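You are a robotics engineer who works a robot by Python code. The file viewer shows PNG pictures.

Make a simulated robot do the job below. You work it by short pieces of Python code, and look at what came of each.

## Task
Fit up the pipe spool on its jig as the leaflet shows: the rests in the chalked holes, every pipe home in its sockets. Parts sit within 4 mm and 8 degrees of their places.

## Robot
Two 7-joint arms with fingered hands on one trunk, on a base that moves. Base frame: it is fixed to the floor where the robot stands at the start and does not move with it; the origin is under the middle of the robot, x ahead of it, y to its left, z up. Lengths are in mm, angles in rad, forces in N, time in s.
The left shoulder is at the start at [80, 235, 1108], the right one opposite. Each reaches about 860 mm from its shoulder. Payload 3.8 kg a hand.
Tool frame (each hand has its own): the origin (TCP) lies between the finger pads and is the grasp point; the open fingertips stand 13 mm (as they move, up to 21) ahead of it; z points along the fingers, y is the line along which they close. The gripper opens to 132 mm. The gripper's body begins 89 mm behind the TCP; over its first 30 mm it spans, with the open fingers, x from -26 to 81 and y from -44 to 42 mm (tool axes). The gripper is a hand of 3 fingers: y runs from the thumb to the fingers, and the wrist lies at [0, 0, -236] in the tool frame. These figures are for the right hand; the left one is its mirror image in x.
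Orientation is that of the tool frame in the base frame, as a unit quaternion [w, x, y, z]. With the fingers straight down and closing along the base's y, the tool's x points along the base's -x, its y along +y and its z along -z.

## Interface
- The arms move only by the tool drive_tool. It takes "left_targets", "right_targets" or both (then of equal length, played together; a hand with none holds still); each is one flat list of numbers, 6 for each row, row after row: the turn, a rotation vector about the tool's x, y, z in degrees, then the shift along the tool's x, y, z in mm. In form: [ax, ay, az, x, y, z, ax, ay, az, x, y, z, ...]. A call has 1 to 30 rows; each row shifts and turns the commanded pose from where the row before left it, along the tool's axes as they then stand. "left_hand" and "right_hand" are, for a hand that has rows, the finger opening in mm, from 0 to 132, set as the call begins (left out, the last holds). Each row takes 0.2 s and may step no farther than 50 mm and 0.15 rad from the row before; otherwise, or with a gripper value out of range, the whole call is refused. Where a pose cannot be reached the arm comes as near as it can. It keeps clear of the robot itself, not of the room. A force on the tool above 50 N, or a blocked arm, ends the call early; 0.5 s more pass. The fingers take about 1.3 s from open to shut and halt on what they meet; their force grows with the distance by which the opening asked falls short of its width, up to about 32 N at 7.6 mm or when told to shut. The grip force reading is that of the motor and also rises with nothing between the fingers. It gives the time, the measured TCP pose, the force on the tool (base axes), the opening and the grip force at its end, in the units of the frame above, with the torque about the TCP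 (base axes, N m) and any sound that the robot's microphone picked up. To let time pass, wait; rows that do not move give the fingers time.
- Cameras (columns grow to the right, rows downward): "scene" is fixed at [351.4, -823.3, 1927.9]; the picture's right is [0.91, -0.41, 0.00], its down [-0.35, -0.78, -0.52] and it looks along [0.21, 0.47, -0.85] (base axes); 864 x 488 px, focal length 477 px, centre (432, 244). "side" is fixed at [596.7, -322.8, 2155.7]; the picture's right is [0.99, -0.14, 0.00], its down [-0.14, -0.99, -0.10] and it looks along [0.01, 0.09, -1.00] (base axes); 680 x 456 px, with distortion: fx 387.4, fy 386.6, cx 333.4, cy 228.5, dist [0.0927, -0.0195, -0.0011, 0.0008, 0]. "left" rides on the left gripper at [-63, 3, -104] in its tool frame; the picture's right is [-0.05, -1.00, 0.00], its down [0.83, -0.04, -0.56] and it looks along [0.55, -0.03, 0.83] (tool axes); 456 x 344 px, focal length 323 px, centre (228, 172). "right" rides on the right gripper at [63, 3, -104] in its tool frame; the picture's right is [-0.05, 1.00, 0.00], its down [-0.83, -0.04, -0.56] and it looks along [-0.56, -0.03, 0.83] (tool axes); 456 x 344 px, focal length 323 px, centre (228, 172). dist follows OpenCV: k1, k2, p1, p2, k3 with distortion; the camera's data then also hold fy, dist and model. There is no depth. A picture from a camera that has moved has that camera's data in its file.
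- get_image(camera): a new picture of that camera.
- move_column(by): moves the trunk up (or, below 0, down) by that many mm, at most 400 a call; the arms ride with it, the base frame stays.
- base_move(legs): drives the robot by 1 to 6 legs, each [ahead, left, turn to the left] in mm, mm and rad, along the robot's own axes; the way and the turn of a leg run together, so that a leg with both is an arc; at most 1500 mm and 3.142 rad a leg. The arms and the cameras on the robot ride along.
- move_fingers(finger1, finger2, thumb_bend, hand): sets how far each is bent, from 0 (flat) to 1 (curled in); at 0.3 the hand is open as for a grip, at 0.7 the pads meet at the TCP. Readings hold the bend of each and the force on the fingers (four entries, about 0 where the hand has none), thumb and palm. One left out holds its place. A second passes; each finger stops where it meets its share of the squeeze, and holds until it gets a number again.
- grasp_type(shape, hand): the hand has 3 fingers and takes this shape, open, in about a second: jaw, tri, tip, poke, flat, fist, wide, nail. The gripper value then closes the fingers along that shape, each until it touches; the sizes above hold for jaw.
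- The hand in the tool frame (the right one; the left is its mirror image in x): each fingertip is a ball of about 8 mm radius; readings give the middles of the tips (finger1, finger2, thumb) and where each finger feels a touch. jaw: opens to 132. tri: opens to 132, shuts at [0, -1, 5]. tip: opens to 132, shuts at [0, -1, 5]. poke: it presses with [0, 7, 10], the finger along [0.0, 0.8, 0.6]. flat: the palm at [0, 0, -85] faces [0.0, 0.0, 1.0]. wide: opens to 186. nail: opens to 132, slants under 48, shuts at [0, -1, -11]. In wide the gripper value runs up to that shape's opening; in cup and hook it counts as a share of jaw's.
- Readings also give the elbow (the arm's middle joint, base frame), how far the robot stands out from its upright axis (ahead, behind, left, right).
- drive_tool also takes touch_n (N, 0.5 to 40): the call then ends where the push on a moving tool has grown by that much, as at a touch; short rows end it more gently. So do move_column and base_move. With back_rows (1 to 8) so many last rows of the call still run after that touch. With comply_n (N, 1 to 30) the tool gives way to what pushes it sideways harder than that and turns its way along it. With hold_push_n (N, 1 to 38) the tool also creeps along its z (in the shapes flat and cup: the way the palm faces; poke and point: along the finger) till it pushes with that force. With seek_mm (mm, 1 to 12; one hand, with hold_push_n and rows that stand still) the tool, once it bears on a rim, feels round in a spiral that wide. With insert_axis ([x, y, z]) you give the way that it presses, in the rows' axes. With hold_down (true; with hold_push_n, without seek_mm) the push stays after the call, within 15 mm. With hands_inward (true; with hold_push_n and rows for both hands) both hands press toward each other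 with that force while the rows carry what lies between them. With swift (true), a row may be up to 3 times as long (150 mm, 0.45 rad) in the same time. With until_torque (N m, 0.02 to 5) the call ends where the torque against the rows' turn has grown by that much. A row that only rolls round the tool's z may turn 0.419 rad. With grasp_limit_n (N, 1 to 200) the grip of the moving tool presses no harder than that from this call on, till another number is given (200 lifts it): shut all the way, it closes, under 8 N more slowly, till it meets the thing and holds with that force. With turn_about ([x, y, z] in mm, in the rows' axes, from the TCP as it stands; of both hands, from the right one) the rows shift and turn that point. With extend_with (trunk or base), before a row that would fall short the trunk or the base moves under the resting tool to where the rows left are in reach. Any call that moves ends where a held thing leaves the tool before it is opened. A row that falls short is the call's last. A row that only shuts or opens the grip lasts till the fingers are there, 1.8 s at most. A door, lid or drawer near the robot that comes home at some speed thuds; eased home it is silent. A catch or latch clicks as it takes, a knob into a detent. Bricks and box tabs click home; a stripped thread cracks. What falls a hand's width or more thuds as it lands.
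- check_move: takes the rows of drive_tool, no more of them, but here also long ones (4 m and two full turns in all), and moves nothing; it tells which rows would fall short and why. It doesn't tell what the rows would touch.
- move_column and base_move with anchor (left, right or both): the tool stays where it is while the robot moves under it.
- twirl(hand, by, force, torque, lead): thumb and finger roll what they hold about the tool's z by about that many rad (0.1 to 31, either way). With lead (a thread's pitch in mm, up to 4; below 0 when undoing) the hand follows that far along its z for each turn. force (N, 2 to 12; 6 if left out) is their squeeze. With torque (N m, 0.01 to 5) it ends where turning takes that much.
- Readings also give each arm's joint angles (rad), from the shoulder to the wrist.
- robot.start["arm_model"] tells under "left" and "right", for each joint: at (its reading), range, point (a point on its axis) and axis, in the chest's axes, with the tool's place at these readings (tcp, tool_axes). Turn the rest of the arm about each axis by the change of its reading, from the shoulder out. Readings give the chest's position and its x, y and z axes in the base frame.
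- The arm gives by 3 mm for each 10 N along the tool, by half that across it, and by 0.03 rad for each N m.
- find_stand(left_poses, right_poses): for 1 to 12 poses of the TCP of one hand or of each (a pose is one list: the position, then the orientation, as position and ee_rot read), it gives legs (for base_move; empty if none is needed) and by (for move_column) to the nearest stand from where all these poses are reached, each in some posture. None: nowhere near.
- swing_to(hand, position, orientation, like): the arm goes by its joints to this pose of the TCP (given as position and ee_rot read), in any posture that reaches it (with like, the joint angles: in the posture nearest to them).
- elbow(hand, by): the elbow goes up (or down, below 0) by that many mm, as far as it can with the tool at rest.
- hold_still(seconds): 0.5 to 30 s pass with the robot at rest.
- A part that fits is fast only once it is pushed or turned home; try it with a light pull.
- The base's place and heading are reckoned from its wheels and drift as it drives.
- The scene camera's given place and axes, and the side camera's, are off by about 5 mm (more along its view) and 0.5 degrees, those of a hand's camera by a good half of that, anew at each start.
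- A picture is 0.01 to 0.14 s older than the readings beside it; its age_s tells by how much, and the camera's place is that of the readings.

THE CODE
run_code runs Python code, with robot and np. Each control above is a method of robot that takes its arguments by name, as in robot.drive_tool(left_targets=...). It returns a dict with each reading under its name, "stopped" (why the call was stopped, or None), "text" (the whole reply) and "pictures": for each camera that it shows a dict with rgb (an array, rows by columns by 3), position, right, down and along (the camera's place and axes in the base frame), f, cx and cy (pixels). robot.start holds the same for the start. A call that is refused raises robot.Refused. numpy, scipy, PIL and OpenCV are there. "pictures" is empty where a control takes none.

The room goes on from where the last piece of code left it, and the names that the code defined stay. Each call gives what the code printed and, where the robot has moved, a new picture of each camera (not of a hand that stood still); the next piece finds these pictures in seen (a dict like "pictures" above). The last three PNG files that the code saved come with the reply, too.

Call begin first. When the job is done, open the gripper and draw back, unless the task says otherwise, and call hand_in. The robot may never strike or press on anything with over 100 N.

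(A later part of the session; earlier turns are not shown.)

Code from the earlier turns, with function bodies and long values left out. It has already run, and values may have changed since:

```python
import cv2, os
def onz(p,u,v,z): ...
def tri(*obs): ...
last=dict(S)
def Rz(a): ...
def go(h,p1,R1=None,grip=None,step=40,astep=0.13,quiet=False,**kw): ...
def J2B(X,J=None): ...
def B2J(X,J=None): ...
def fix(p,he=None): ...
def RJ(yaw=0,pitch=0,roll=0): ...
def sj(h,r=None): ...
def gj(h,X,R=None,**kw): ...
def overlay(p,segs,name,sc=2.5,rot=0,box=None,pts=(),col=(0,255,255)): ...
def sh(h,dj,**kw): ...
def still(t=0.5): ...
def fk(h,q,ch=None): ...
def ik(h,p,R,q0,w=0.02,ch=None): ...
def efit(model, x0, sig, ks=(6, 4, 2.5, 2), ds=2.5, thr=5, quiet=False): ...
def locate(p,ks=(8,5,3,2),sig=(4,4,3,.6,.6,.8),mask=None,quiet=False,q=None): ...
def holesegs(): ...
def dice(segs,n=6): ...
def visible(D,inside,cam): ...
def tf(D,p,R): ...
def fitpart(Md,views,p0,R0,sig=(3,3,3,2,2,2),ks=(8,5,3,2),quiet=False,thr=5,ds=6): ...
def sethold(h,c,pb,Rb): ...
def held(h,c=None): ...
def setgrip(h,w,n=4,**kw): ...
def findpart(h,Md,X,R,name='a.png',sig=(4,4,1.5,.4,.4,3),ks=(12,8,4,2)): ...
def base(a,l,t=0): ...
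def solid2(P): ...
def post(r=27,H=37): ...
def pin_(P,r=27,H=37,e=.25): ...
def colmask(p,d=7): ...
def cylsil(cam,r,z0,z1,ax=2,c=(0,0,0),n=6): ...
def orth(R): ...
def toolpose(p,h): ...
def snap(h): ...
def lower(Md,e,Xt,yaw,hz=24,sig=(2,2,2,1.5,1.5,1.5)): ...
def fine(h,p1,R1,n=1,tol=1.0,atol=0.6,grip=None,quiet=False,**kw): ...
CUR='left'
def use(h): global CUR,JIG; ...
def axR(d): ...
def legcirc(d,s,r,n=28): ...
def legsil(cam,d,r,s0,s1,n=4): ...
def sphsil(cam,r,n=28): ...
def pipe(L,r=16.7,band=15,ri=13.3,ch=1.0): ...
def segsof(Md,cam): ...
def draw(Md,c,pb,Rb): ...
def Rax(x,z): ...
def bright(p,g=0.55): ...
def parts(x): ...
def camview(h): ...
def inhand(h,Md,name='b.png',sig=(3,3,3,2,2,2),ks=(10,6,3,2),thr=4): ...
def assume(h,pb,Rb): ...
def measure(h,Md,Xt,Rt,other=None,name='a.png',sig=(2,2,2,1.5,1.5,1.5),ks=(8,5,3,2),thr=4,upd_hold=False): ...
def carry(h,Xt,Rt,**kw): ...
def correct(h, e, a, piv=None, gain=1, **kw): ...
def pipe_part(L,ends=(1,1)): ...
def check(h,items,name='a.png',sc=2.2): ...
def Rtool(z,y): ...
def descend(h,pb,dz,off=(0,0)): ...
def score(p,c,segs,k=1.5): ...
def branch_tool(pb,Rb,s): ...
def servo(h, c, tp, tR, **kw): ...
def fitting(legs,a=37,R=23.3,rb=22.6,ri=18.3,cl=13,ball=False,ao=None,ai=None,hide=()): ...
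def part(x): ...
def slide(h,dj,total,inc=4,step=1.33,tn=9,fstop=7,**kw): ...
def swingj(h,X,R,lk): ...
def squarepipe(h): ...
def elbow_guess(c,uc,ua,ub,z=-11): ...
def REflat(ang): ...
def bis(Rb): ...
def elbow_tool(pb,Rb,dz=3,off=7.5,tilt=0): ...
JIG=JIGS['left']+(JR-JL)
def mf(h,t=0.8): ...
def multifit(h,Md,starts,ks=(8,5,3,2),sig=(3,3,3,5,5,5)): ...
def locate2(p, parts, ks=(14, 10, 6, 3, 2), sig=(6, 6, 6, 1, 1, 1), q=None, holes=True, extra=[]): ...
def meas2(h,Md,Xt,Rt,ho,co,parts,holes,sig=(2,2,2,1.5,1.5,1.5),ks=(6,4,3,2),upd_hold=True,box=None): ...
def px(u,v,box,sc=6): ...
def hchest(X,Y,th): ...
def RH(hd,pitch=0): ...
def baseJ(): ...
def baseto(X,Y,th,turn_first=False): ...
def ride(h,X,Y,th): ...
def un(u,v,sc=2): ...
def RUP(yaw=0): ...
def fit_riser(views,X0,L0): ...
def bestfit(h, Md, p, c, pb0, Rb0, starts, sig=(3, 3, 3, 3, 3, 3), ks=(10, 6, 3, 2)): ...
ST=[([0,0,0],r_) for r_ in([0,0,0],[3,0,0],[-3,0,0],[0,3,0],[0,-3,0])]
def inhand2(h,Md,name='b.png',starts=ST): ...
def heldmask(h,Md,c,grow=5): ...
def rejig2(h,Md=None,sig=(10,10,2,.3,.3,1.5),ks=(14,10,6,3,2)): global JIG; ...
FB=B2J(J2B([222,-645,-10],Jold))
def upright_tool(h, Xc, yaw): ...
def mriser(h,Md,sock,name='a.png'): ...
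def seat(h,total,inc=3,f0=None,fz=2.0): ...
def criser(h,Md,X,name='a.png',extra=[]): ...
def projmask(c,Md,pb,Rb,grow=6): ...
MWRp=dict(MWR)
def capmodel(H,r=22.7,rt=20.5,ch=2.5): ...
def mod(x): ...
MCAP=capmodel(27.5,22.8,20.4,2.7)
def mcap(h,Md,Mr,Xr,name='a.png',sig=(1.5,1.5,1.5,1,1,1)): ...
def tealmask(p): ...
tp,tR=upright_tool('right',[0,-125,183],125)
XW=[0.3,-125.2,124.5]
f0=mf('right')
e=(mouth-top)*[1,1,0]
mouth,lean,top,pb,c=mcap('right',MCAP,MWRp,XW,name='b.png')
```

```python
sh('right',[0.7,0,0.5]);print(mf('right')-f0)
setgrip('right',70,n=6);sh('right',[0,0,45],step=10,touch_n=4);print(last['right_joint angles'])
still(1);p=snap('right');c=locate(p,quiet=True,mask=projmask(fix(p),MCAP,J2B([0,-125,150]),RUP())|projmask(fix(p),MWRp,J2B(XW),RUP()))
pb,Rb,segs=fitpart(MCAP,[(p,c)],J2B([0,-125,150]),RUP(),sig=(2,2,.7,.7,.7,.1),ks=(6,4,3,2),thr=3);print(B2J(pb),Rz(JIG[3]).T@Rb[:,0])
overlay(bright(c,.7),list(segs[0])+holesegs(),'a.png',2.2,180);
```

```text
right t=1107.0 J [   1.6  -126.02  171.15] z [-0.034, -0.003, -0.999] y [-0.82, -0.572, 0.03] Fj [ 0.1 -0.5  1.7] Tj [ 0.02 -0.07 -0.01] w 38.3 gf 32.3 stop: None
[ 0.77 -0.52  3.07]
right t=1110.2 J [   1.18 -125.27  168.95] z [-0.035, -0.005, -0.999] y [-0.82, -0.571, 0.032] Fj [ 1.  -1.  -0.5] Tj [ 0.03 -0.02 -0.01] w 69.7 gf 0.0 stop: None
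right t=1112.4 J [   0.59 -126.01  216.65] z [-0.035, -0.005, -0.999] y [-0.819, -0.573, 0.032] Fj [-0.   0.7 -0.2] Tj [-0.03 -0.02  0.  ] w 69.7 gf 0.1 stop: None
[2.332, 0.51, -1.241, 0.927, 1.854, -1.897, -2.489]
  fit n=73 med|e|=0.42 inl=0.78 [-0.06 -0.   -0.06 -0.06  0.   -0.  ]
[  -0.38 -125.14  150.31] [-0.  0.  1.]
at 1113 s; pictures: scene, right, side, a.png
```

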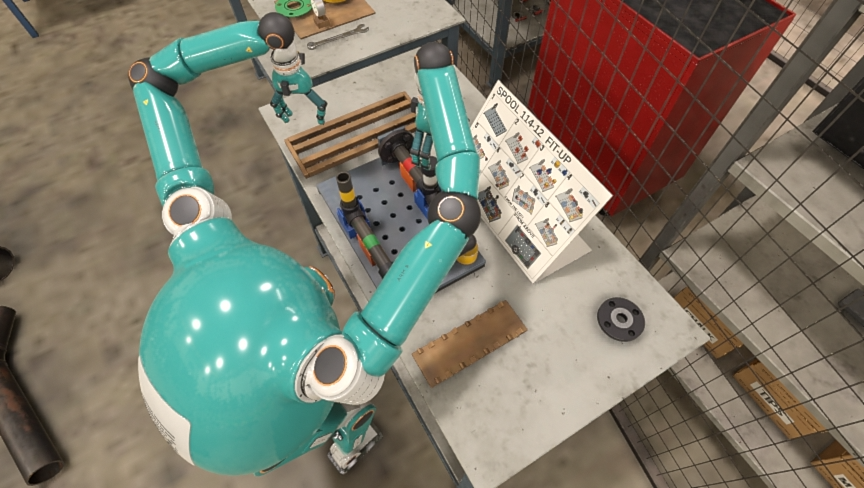

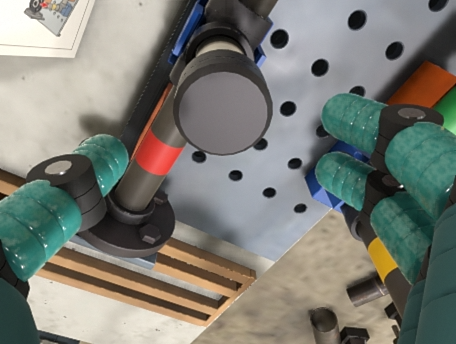

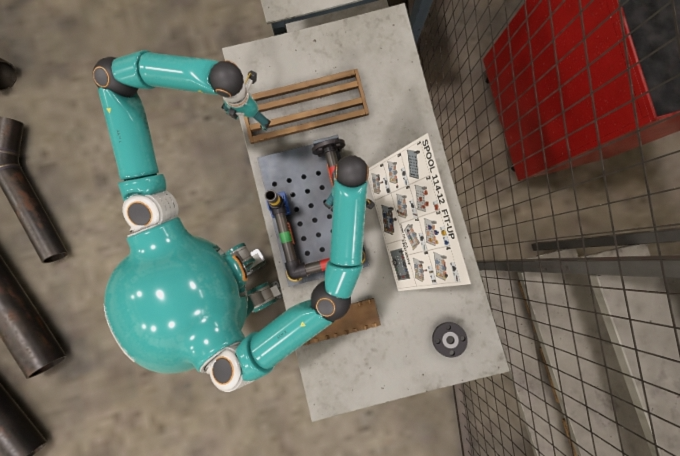

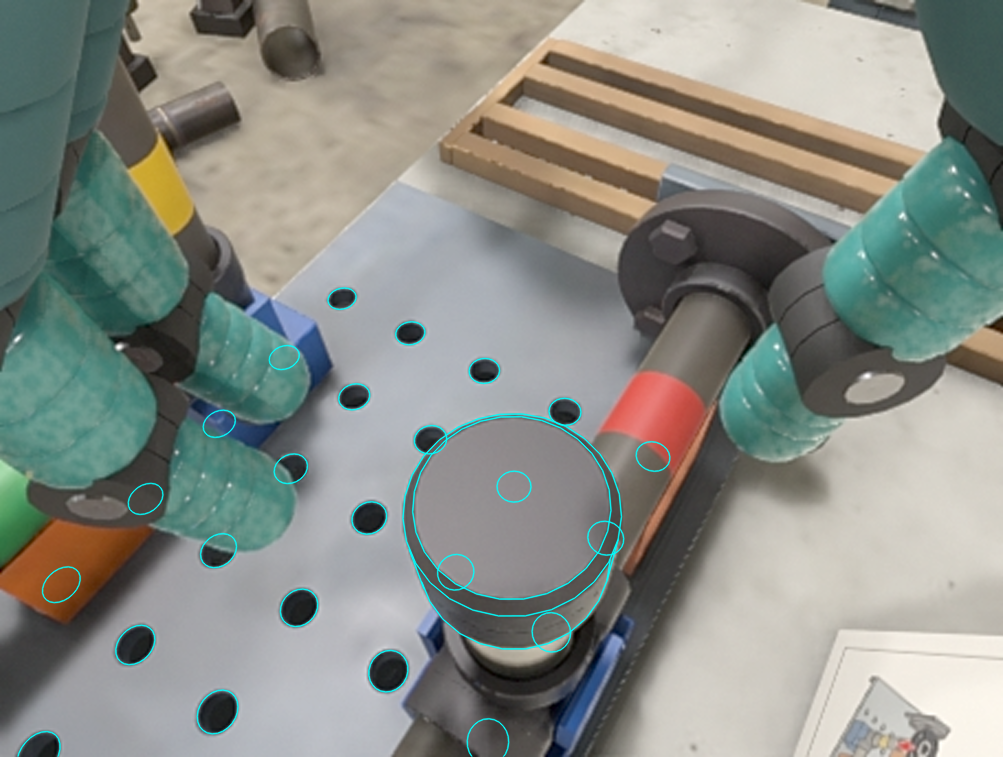

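```python
import inspect
print(baseJ(), JIG, CUR)
```

```text
(np.float64(-519.4269025760918), np.float64(-285.12927769863734), np.float64(15.348306158735342)) [642.54 -15.69 892.65   6.6 ] right
at 1113 s; pictures: none, as the robot has not moved
```

```python
from PIL import Image
for cam in ['scene','side']:
    r=robot.get_image(camera=cam);p=r['pictures'][cam]
    Image.fromarray(p['rgb']).resize((p['rgb'].shape[1]*2,p['rgb'].shape[0]*2),Image.LANCZOS).save(cam+'.png')
print(FB)
```

```text
[ 227.69 -633.3   -10.  ]
at 1113 s; pictures: scene.png, side.png
```

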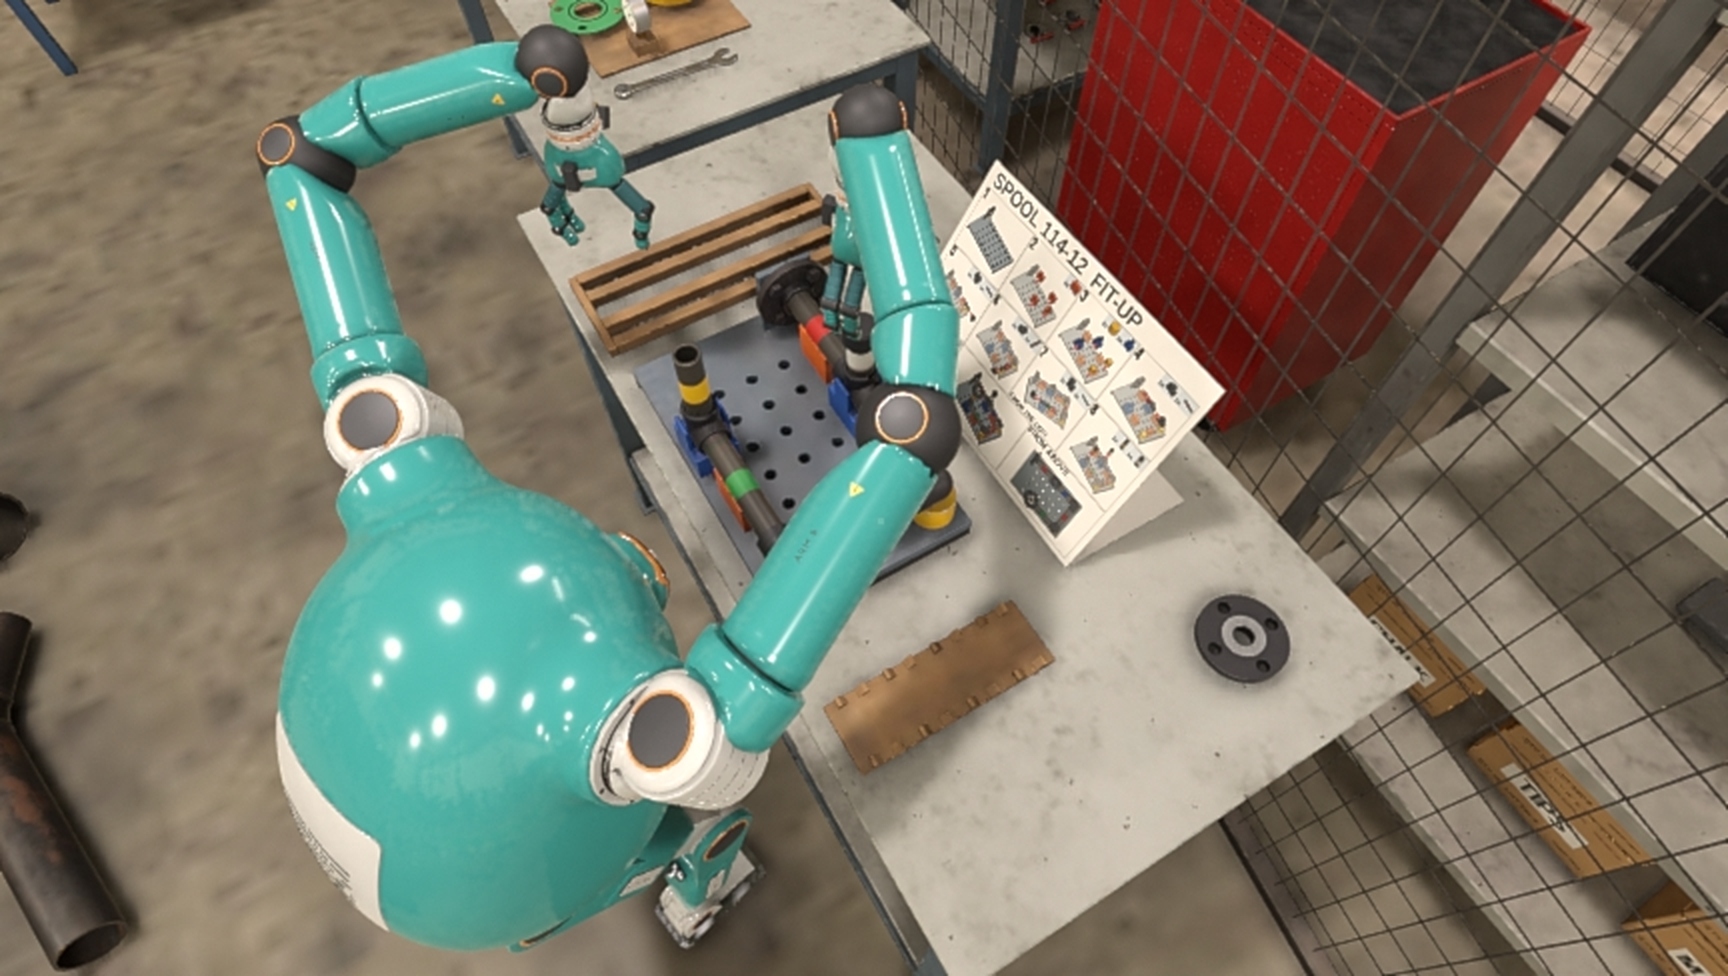

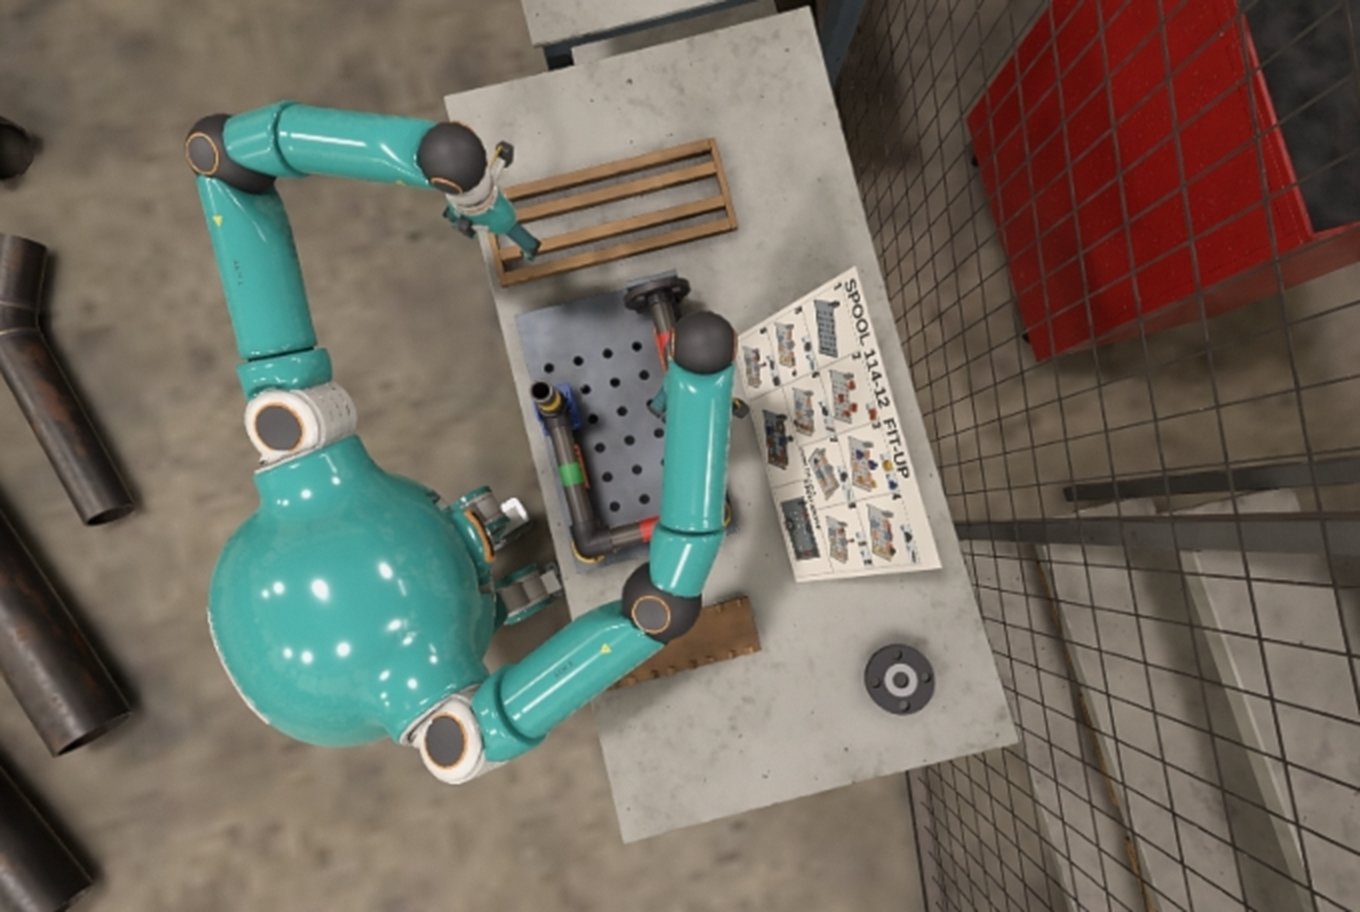

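```python
use('right')
gj('right',[0,-200,215],RJ(100))
gj('right',[10,-330,205],RJ(60))
gj('right',[20,-500,160],RJ(20))
print(ride('left',-468,-275,15),ride('right',-468,-275,15))
print(last['right_joints'] if 'right_joints' in last else [k for k in last.keys()])
```

```text
right t=1114.6 J [   0.75 -200.42  213.15] z [-0.0, 0.003, -1.0] y [-0.984, -0.179, -0.0] Fj [-1.   0.7 -0.3] Tj [ 0.05 -0.01  0.01] w 69.7 gf 0.2 stop: None
right t=1116.2 J [   8.88 -330.31  205.85] z [0.003, -0.005, -1.0] y [-0.862, 0.506, -0.005] Fj [ 0.3 -0.7  0. ] Tj [-0.02  0.02  0.  ] w 69.7 gf 0.1 stop: None
right t=1117.9 J [  20.37 -499.96  160.55] z [-0.002, 0.004, -1.0] y [-0.348, 0.937, 0.004] Fj [ 0.5 -0.1  0.7] Tj [-0.03  0.01  0.02] w 69.7 gf 0.1 stop: None
[-146.  160.  193.] [  70. -493.  161.]
['stopped', 'text', 'clock', 'left_position', 'left_ee_rot', 'left_contact_force', 'left_wrist_torque', 'left_grip_width', 'left_finger_force', 'left_shape', 'left_bend', 'left_finger forces', 'left_fingertips', 'left_joint angles', 'left_elbow', 'right_position', 'right_ee_rot', 'right_contact_force', 'right_wrist_torque', 'right_grip_width', 'right_finger_force', 'right_shape', 'right_bend', 'right_finger forces', 'right_fingertips', 'right_joint angles', 'right_elbow', 'trunk travel left (down, up)', 'robot x, y, heading', 'stands out', 'chest position', 'chest axes', 'pictures', 'arm_model', "left joints allow a turn about the tool's z of", "right joints allow a turn about the tool's z of", 'right hand out of reach, approached as far as the arm can', 'left_mean force', 'right_mean force', 'taken', 'left hand out of reach, approached as far as the arm can', 'left_touch', 'stopped in row 9 (left hand)', 'right_touch', 'stopped in row 6 (right hand)', 'stopped in row 5 (right hand)', 'stopped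 in row 12 (left hand)', 'stopped in row 7 (left hand)', 'stopped in row 4 (left hand)']
at 1118 s; pictures: scene, right, side
```

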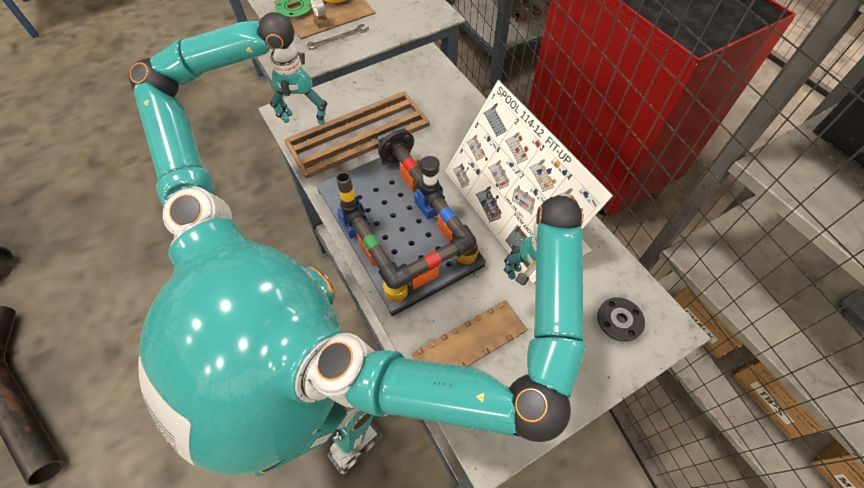

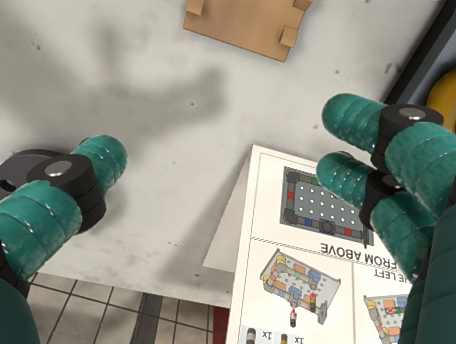

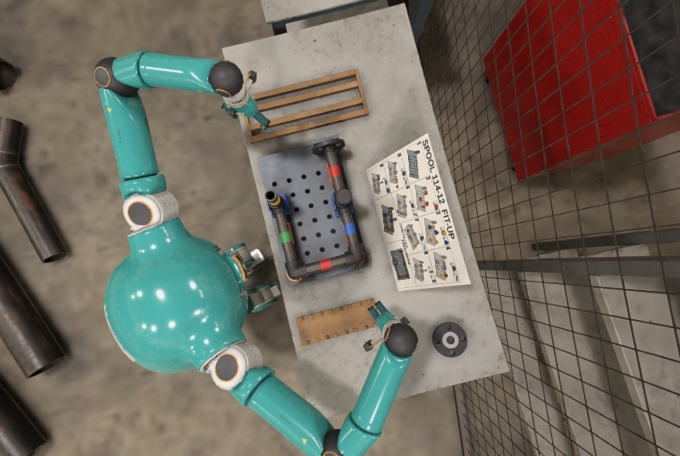

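```python
print(last['trunk travel left (down, up)'],last['stands out'],B2J(last['chest position']),last['chest axes'])
print(last['right_joint angles'],B2J(last['right_elbow']))
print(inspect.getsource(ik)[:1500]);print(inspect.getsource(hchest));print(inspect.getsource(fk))
am=robot.start['arm_model']['right'];print(am)
```

```text
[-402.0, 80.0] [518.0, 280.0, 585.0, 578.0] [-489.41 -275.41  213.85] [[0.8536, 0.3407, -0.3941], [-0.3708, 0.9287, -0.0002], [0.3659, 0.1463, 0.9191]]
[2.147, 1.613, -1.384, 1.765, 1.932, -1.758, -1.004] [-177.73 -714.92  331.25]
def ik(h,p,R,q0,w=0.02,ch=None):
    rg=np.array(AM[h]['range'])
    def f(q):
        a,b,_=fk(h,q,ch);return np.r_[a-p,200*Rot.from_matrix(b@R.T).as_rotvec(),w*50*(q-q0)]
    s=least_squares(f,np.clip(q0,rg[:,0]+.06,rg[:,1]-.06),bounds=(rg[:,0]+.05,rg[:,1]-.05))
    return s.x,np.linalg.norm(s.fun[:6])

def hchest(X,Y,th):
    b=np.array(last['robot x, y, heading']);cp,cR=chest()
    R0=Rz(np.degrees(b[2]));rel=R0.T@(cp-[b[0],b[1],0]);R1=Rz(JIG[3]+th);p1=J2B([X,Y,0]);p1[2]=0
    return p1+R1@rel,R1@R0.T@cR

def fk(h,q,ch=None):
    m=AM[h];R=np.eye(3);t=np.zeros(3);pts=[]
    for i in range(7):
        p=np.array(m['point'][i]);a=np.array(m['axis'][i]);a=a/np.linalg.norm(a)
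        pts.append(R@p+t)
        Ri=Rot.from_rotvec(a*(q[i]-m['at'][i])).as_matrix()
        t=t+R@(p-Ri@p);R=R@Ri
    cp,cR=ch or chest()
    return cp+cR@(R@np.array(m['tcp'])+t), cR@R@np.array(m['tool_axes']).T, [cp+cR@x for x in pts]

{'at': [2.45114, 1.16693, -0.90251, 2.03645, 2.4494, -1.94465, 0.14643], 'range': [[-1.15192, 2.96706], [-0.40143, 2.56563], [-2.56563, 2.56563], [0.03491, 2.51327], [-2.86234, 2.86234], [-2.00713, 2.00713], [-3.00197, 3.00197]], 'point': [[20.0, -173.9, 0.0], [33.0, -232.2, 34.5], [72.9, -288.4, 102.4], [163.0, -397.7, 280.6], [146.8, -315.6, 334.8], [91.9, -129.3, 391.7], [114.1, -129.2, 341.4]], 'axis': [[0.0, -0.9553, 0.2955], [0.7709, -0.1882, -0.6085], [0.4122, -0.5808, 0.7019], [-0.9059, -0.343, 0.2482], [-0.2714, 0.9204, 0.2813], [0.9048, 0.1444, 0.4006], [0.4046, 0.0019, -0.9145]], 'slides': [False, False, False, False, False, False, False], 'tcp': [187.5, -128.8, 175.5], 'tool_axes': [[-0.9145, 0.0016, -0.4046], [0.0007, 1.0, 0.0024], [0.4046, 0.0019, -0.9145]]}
at 1118 s; pictures: none, as the robot has not moved
```

```python
q0=np.array(last['right_joint angles'])
for B in [(-520,-284,15),(-490,-285,15),(-468,-275,15),(-468,-300,10),(-468,-320,15)]:
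    ch=hchest(*B)
    for Z in (-12,80):
        q,e=ik('right',J2B([228,-633,Z]),RJ(0),q0,ch=ch)
        pts=fk('right',q,ch)[2]
        print(B,Z,np.round(q,2),round(e,1),'sh',B2J(pts[1]).round(),'d',np.linalg.norm(pts[1]-pts[5]).round())
```

```text
(-520, -284, 15) -12 [ 1.81  0.98 -1.51  0.2   1.83 -1.53 -1.7 ] 4.3 sh [-385. -490.  220.] d 623.0
(-520, -284, 15) 80 [ 1.97  1.02 -1.54  0.19  1.78 -1.66 -1.7 ] 8.9 sh [-385. -489.  224.] d 623.0
(-490, -285, 15) -12 [ 1.78  1.25 -1.5   0.73  1.83 -1.48 -1.44] 0.0 sh [-355. -492.  220.] d 600.0
(-490, -285, 15) 80 [ 1.96  1.24 -1.51  0.64  1.79 -1.66 -1.48] 0.0 sh [-355. -490.  223.] d 607.0
(-468, -275, 15) -12 [ 1.77  1.36 -1.51  0.93  1.84 -1.44 -1.37] 0.0 sh [-333. -482.  220.] d 581.0
(-468, -275, 15) 80 [ 1.95  1.37 -1.5   0.85  1.8  -1.64 -1.4 ] 0.0 sh [-333. -481.  223.] d 589.0
(-468, -300, 10) -12 [ 1.82  1.17 -1.5   0.83  1.81 -1.47 -1.35] 0.0 sh [-352. -517.  221.] d 591.0
(-468, -300, 10) 80 [ 1.99  1.17 -1.5   0.75  1.79 -1.65 -1.38] 0.0 sh [-352. -516.  224.] d 598.0
(-468, -320, 15) -12 [ 1.8   1.33 -1.51  1.01  1.82 -1.44 -1.25] 0.0 sh [-333. -526.  220.] d 571.0
(-468, -320, 15) 80 [ 1.96  1.34 -1.49  0.95  1.8  -1.63 -1.27] 0.0 sh [-333. -525.  223.] d 579.0
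at 1118 s; pictures: none, as the robot has not moved
```

```python
print(ride('left',-480,-300,15),ride('right',-480,-300,15))
baseto(-480,-300,15)
gj('right',[100,-590,140],RJ(0),grip=132)
gj('right',[205,-633,100],RJ(0))
print(last['right_joint angles'])
```

```text
[-158.  135.  193.] [  58. -518.  161.]
[]
base [197.8, -367.9, 0.383] None
baseJ [-482.3 -298.8   15.3]
right t=1120.3 J [  97.38 -588.79  139.95] z [-0.002, 0.004, -1.0] y [-0.001, 1.0, 0.004] Fj [-0.3  1.3 -0.5] Tj [ 0.03 -0.01  0.03] w 131.7 gf 0.0 stop: None
right t=1121.5 J [ 205.73 -632.83  101.35] z [-0.002, -0.004, -1.0] y [-0.003, 1.0, -0.004] Fj [-0.2  0.2 -0.1] Tj [-0.04  0.02 -0.01] w 131.7 gf 0.0 stop: None
[1.972, 1.396, -1.454, 0.962, 1.777, -1.686, -1.297]
at 1121 s; pictures: scene, right, left, side
```

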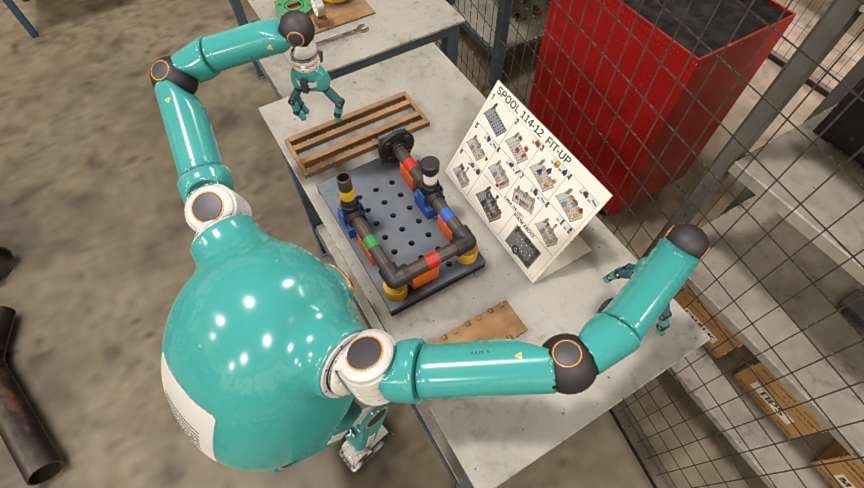

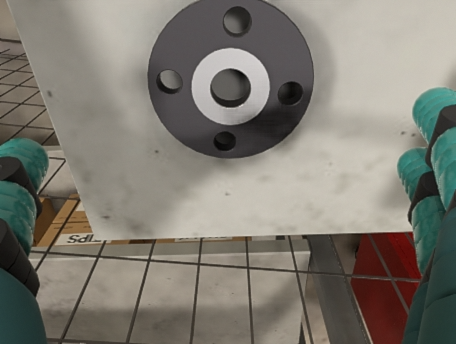

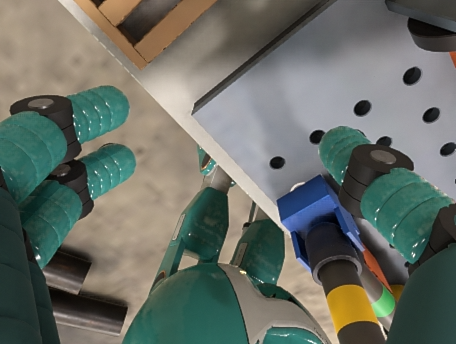

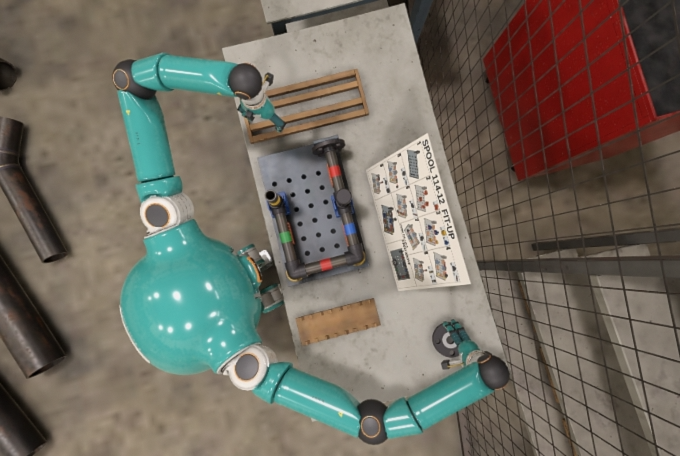

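```python
VF=[]
def vw():
    still();p=snap('right');c=fix(p);c['tp'],c['tR']=p['tp'],p['tR'];VF.append((p,c));return p
vw()
gj('right',[150,-633,90],RJ(0));vw()
gj('right',[120,-633,20],RJ(0));vw()
gj('right',[190,-633,45],RJ(0));vw()
ims=[np.rot90(bright(c,.7)['rgb'],2) for p,c in VF]
im=np.vstack([np.hstack(ims[:2]),np.hstack(ims[2:])])
Image.fromarray(im).resize((im.shape[1]*2,im.shape[0]*2),Image.LANCZOS).save('a.png')
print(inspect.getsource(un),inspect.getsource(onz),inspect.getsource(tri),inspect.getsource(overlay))
```

```text
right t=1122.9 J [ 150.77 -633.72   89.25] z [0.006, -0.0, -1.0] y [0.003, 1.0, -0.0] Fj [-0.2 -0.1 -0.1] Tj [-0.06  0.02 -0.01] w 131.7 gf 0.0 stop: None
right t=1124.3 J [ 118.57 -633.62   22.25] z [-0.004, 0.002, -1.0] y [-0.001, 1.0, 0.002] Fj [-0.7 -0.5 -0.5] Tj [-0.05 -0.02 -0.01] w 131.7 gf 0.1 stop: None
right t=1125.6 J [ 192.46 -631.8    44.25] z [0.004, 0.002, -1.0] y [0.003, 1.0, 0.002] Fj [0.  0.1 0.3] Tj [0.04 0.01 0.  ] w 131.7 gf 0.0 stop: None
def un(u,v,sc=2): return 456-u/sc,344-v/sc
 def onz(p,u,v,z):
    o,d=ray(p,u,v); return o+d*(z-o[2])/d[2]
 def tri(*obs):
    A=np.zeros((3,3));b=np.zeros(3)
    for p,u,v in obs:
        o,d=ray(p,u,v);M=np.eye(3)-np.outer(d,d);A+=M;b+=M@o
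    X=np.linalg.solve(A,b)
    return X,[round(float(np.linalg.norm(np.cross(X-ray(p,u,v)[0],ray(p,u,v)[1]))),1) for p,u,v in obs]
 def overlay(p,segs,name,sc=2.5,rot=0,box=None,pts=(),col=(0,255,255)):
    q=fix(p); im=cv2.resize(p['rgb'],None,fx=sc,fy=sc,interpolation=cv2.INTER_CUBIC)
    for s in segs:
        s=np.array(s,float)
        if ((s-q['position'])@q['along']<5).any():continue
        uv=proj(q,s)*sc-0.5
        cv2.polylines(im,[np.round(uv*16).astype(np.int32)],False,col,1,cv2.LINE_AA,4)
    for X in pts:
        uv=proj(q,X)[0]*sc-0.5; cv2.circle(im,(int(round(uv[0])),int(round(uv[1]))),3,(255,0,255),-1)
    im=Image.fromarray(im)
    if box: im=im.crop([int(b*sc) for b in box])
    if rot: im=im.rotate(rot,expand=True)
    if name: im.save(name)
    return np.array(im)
at 1126 s; pictures: scene, right, side, a.png
```

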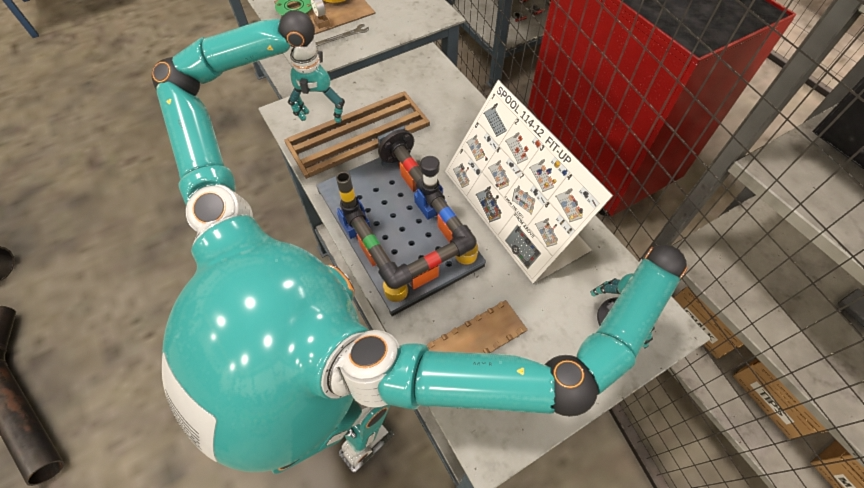

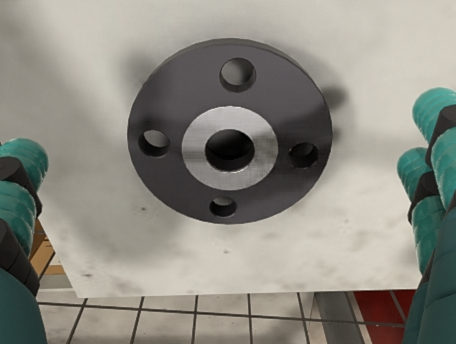

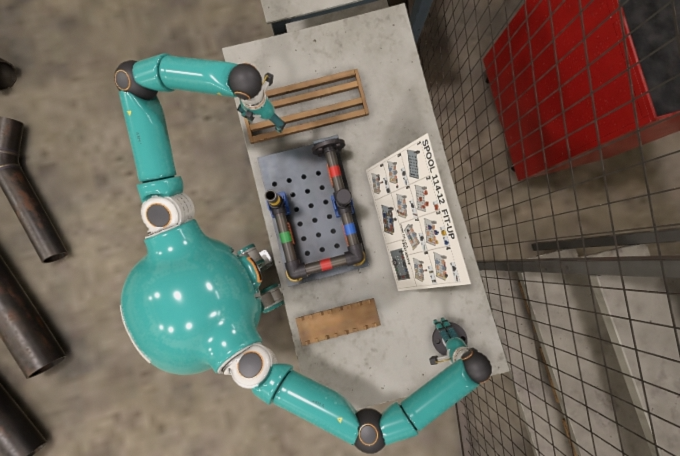

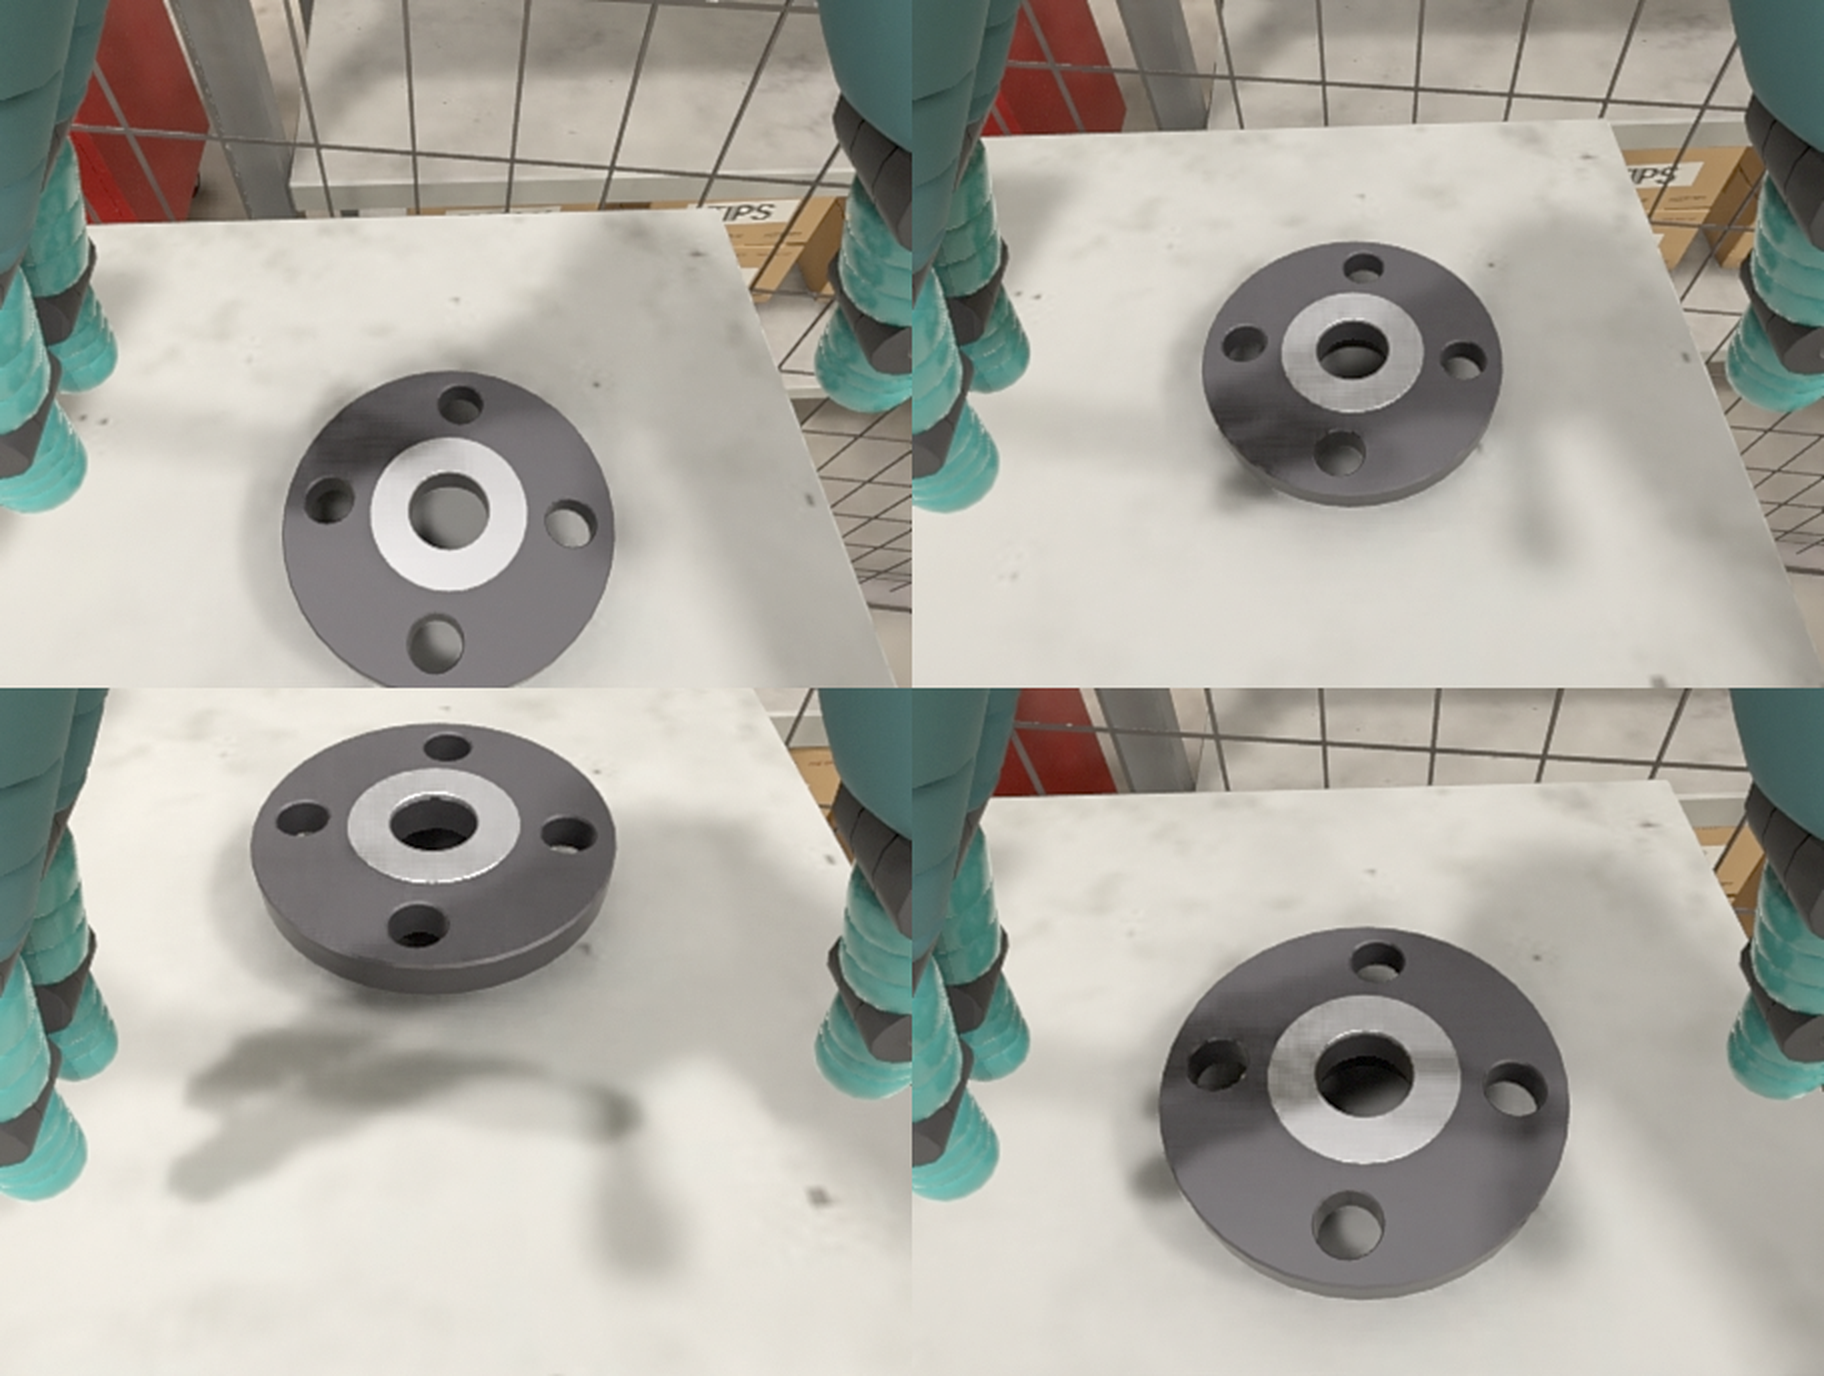

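```python
obs=[(VF[0][1],*un(449,511)),(VF[1][1],*un(1352-912,350)),(VF[2][1],*un(433,822-688)),(VF[3][1],*un(1364-912,1074-688))]
X,e=tri(*obs);print(B2J(X),e)
def flsegs(R,T,Rrf,hrf,Rb,Rbc,rh,H=0):
    d=(1,0,0)
    S=[legcirc(d,H,R,n=48),legcirc(d,H-T,R,n=48),legcirc(d,H+hrf,Rrf,n=32),legcirc(d,H+hrf,Rb,n=20)]
    for k in range(4):
        a=k*np.pi/2;S.append(legcirc(d,H,rh,n=14)+np.array([0,Rbc*np.cos(a),Rbc*np.sin(a)]))
    return dice(S)
def flin(R,T,Rb,H=0):
    def inside(P,e=.4):
        rr=np.hypot(P[...,1],P[...,2]);x=P[...,0]
        return (x>H-T+e)&(x<H-e)&(rr<R-e)&(rr>Rb+e)
    return inside
XJ=B2J(X)
par0=np.array([54,11,25.4,1,13,39.7,7.9])
x0=np.r_[XJ-[0,0,1],-5,par0,np.zeros(9)]
def pose_of(x,i):
    return J2B(x[:3])+(np.zeros(3) if i==3 else x[11+3*i:14+3*i]),RUP(x[3])
vis=[visible(flsegs(*par0),flin(54,11,13),pose_of(x0,i)[1].T@(c['position']-pose_of(x0,i)[0])) for i,(p,c) in enumerate(VF)]
def mod(x):
    D=flsegs(*x[4:11]);return [(p,c,tf(D[vis[i]],*pose_of(x,i)),0,None) for i,(p,c) in enumerate(VF)]
xf=efit(mod,x0,np.r_[3,3,3,5,3,3,2,1,2,2,1,np.ones(9)*.7],ks=(8,6,4,3,2,2),ds=4,thr=4)
ims=[overlay(bright(c,.7),m[2],None,2,180) for (p,c),m in zip(VF,mod(xf))]
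Image.fromarray(np.vstack([np.hstack(ims[:2]),np.hstack(ims[2:])])).save('a.png')
```

```text
[ 214.56 -631.94   -4.16] [0.3, 0.9, 0.9, 1.1]
  fit n=664 med|e|=0.25 inl=0.95 [ 214.25 -632.47   -6.83   -7.86   53.41   10.81   25.4     1.97   12.95   39.35    8.1     1.02    0.64    0.58    1.23   -0.1     0.98    0.09    1.06
    0.8 ]
at 1126 s; pictures: a.png
```

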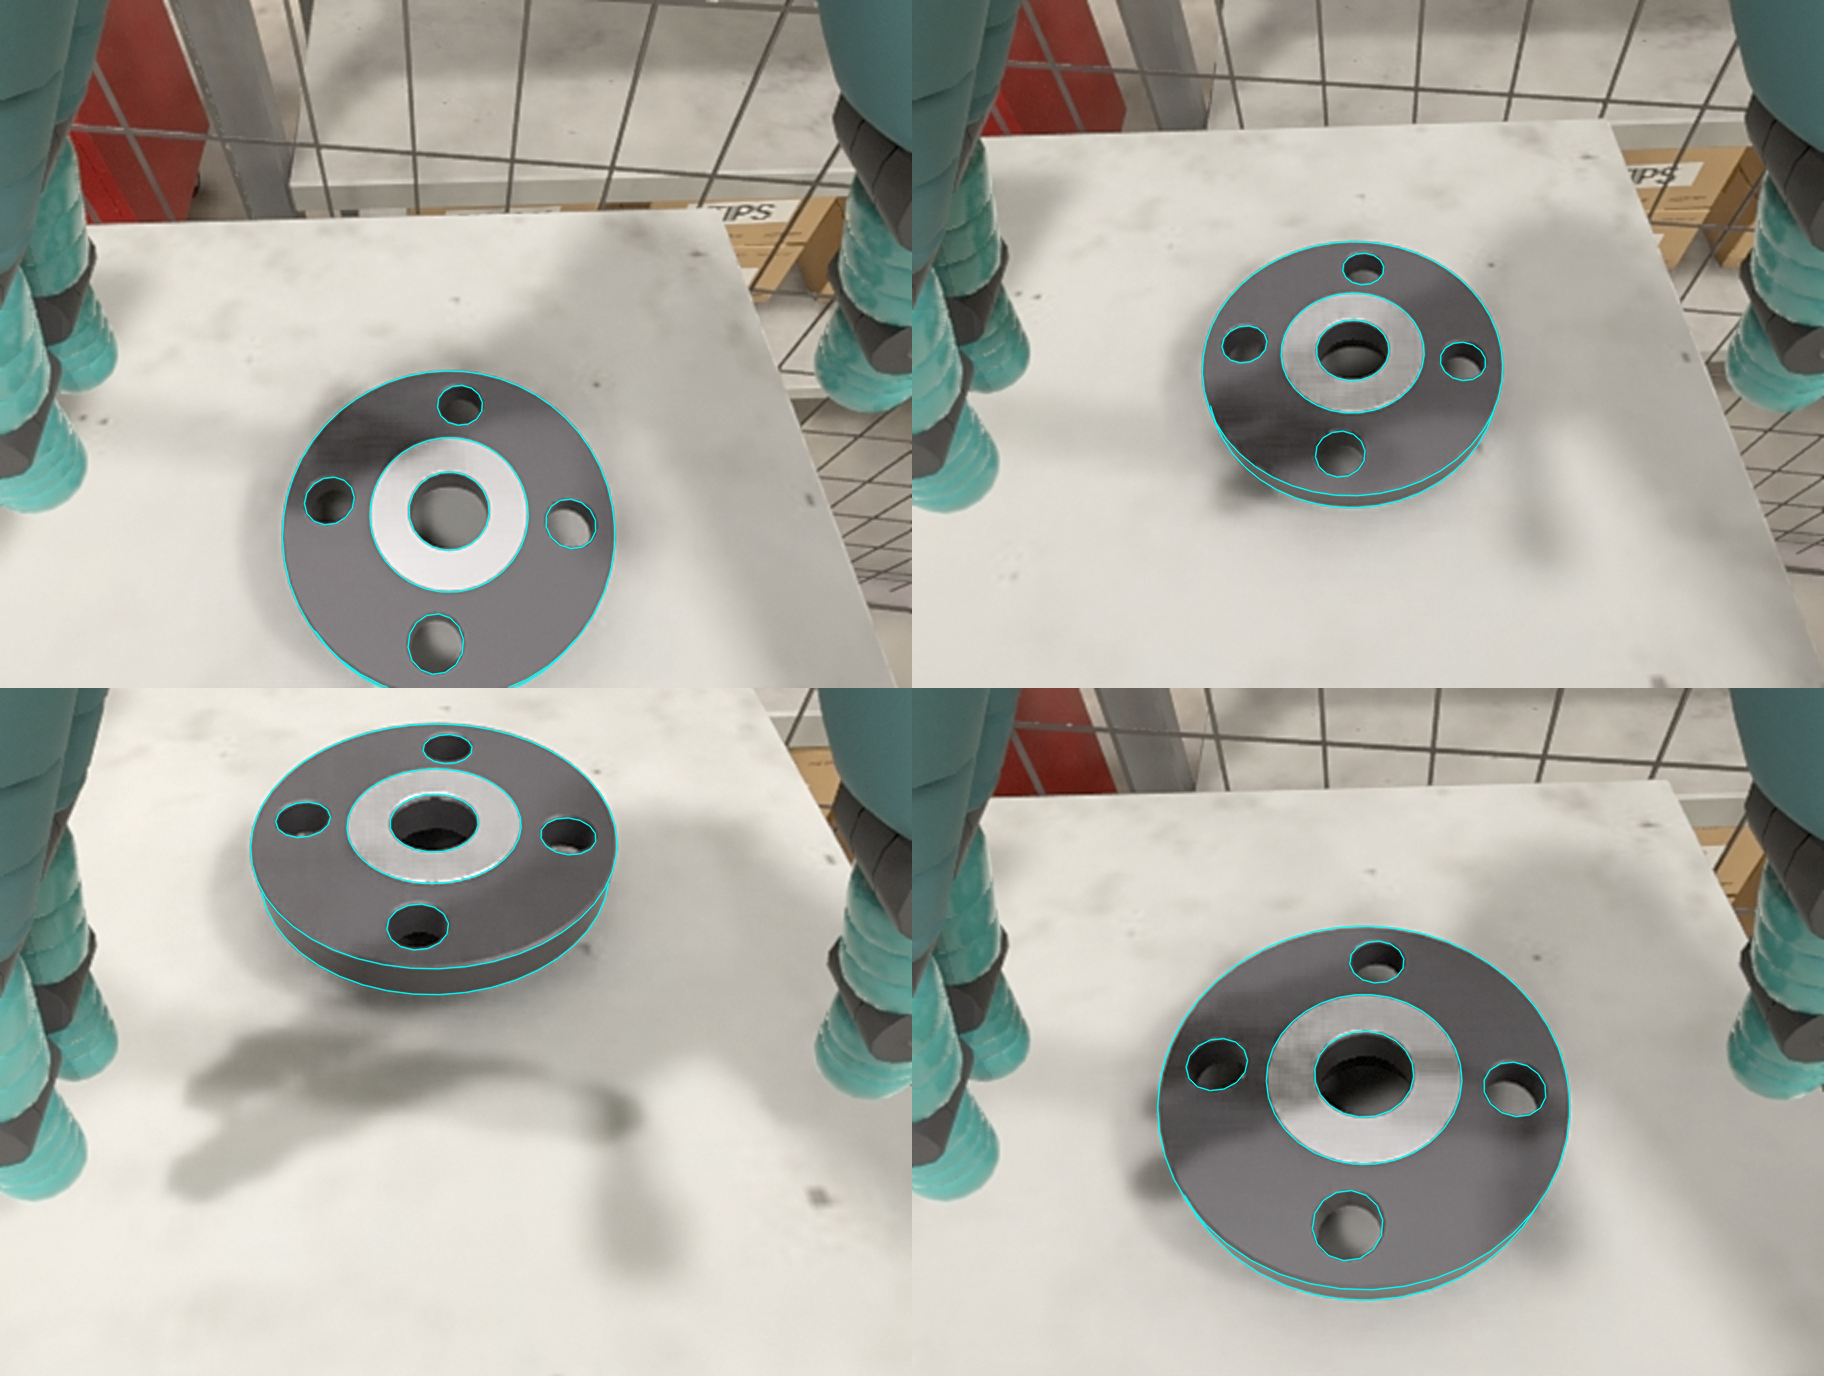

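```python
HF=26.0
s=39.7/39.35
parF=np.array([53.41,10.81,25.4,1.97,12.95,39.35,8.1])*s
MF=dict(D=flsegs(*parF,H=HF),inside=flin(parF[0],parF[1],parF[4],H=HF),H=HF)
XF=np.array([xf[0],xf[1],-7.5-HF]);YF=xf[3]
gj('right',[XF[0]-1,XF[1],32],RJ(5));still()
pbF,RbF=findpart('right',MF,XF,RUP(YF),sig=(3,3,2,.5,.5,3),ks=(8,5,3,2))
print(np.degrees(np.arctan2(*(Rz(JIG[3]).T@RbF[:,2])[[1,0]])))
p=snap('right');print('flange top in tool',p['tR'].T@(pbF+RbF[:,0]*HF-p['tp']),last['right_fingertips'])
```

```text
right t=1126.7 J [ 213.26 -632.99   32.45] z [-0.008, -0.002, -1.0] y [-0.089, 0.996, -0.001] Fj [-1.  -0.2  0. ] Tj [0.01 0.01 0.  ] w 131.7 gf 0.1 stop: None
  fit n=153 med|e|=0.26 inl=0.92 [ 0.   -0.03 -0.   -0.06  0.02 -0.02]
  found [ 216.26 -632.03  -34.25] [123.12  -8.19 122.85]
-7.970847318402898
flange top in tool [-4.61  0.72 39.24] [[11.8, 74.4, 6.5], [-11.9, 74.5, 5.5], [-0.4, -74.4, 3.4]]
at 1127 s; pictures: scene, right, side, a.png
```

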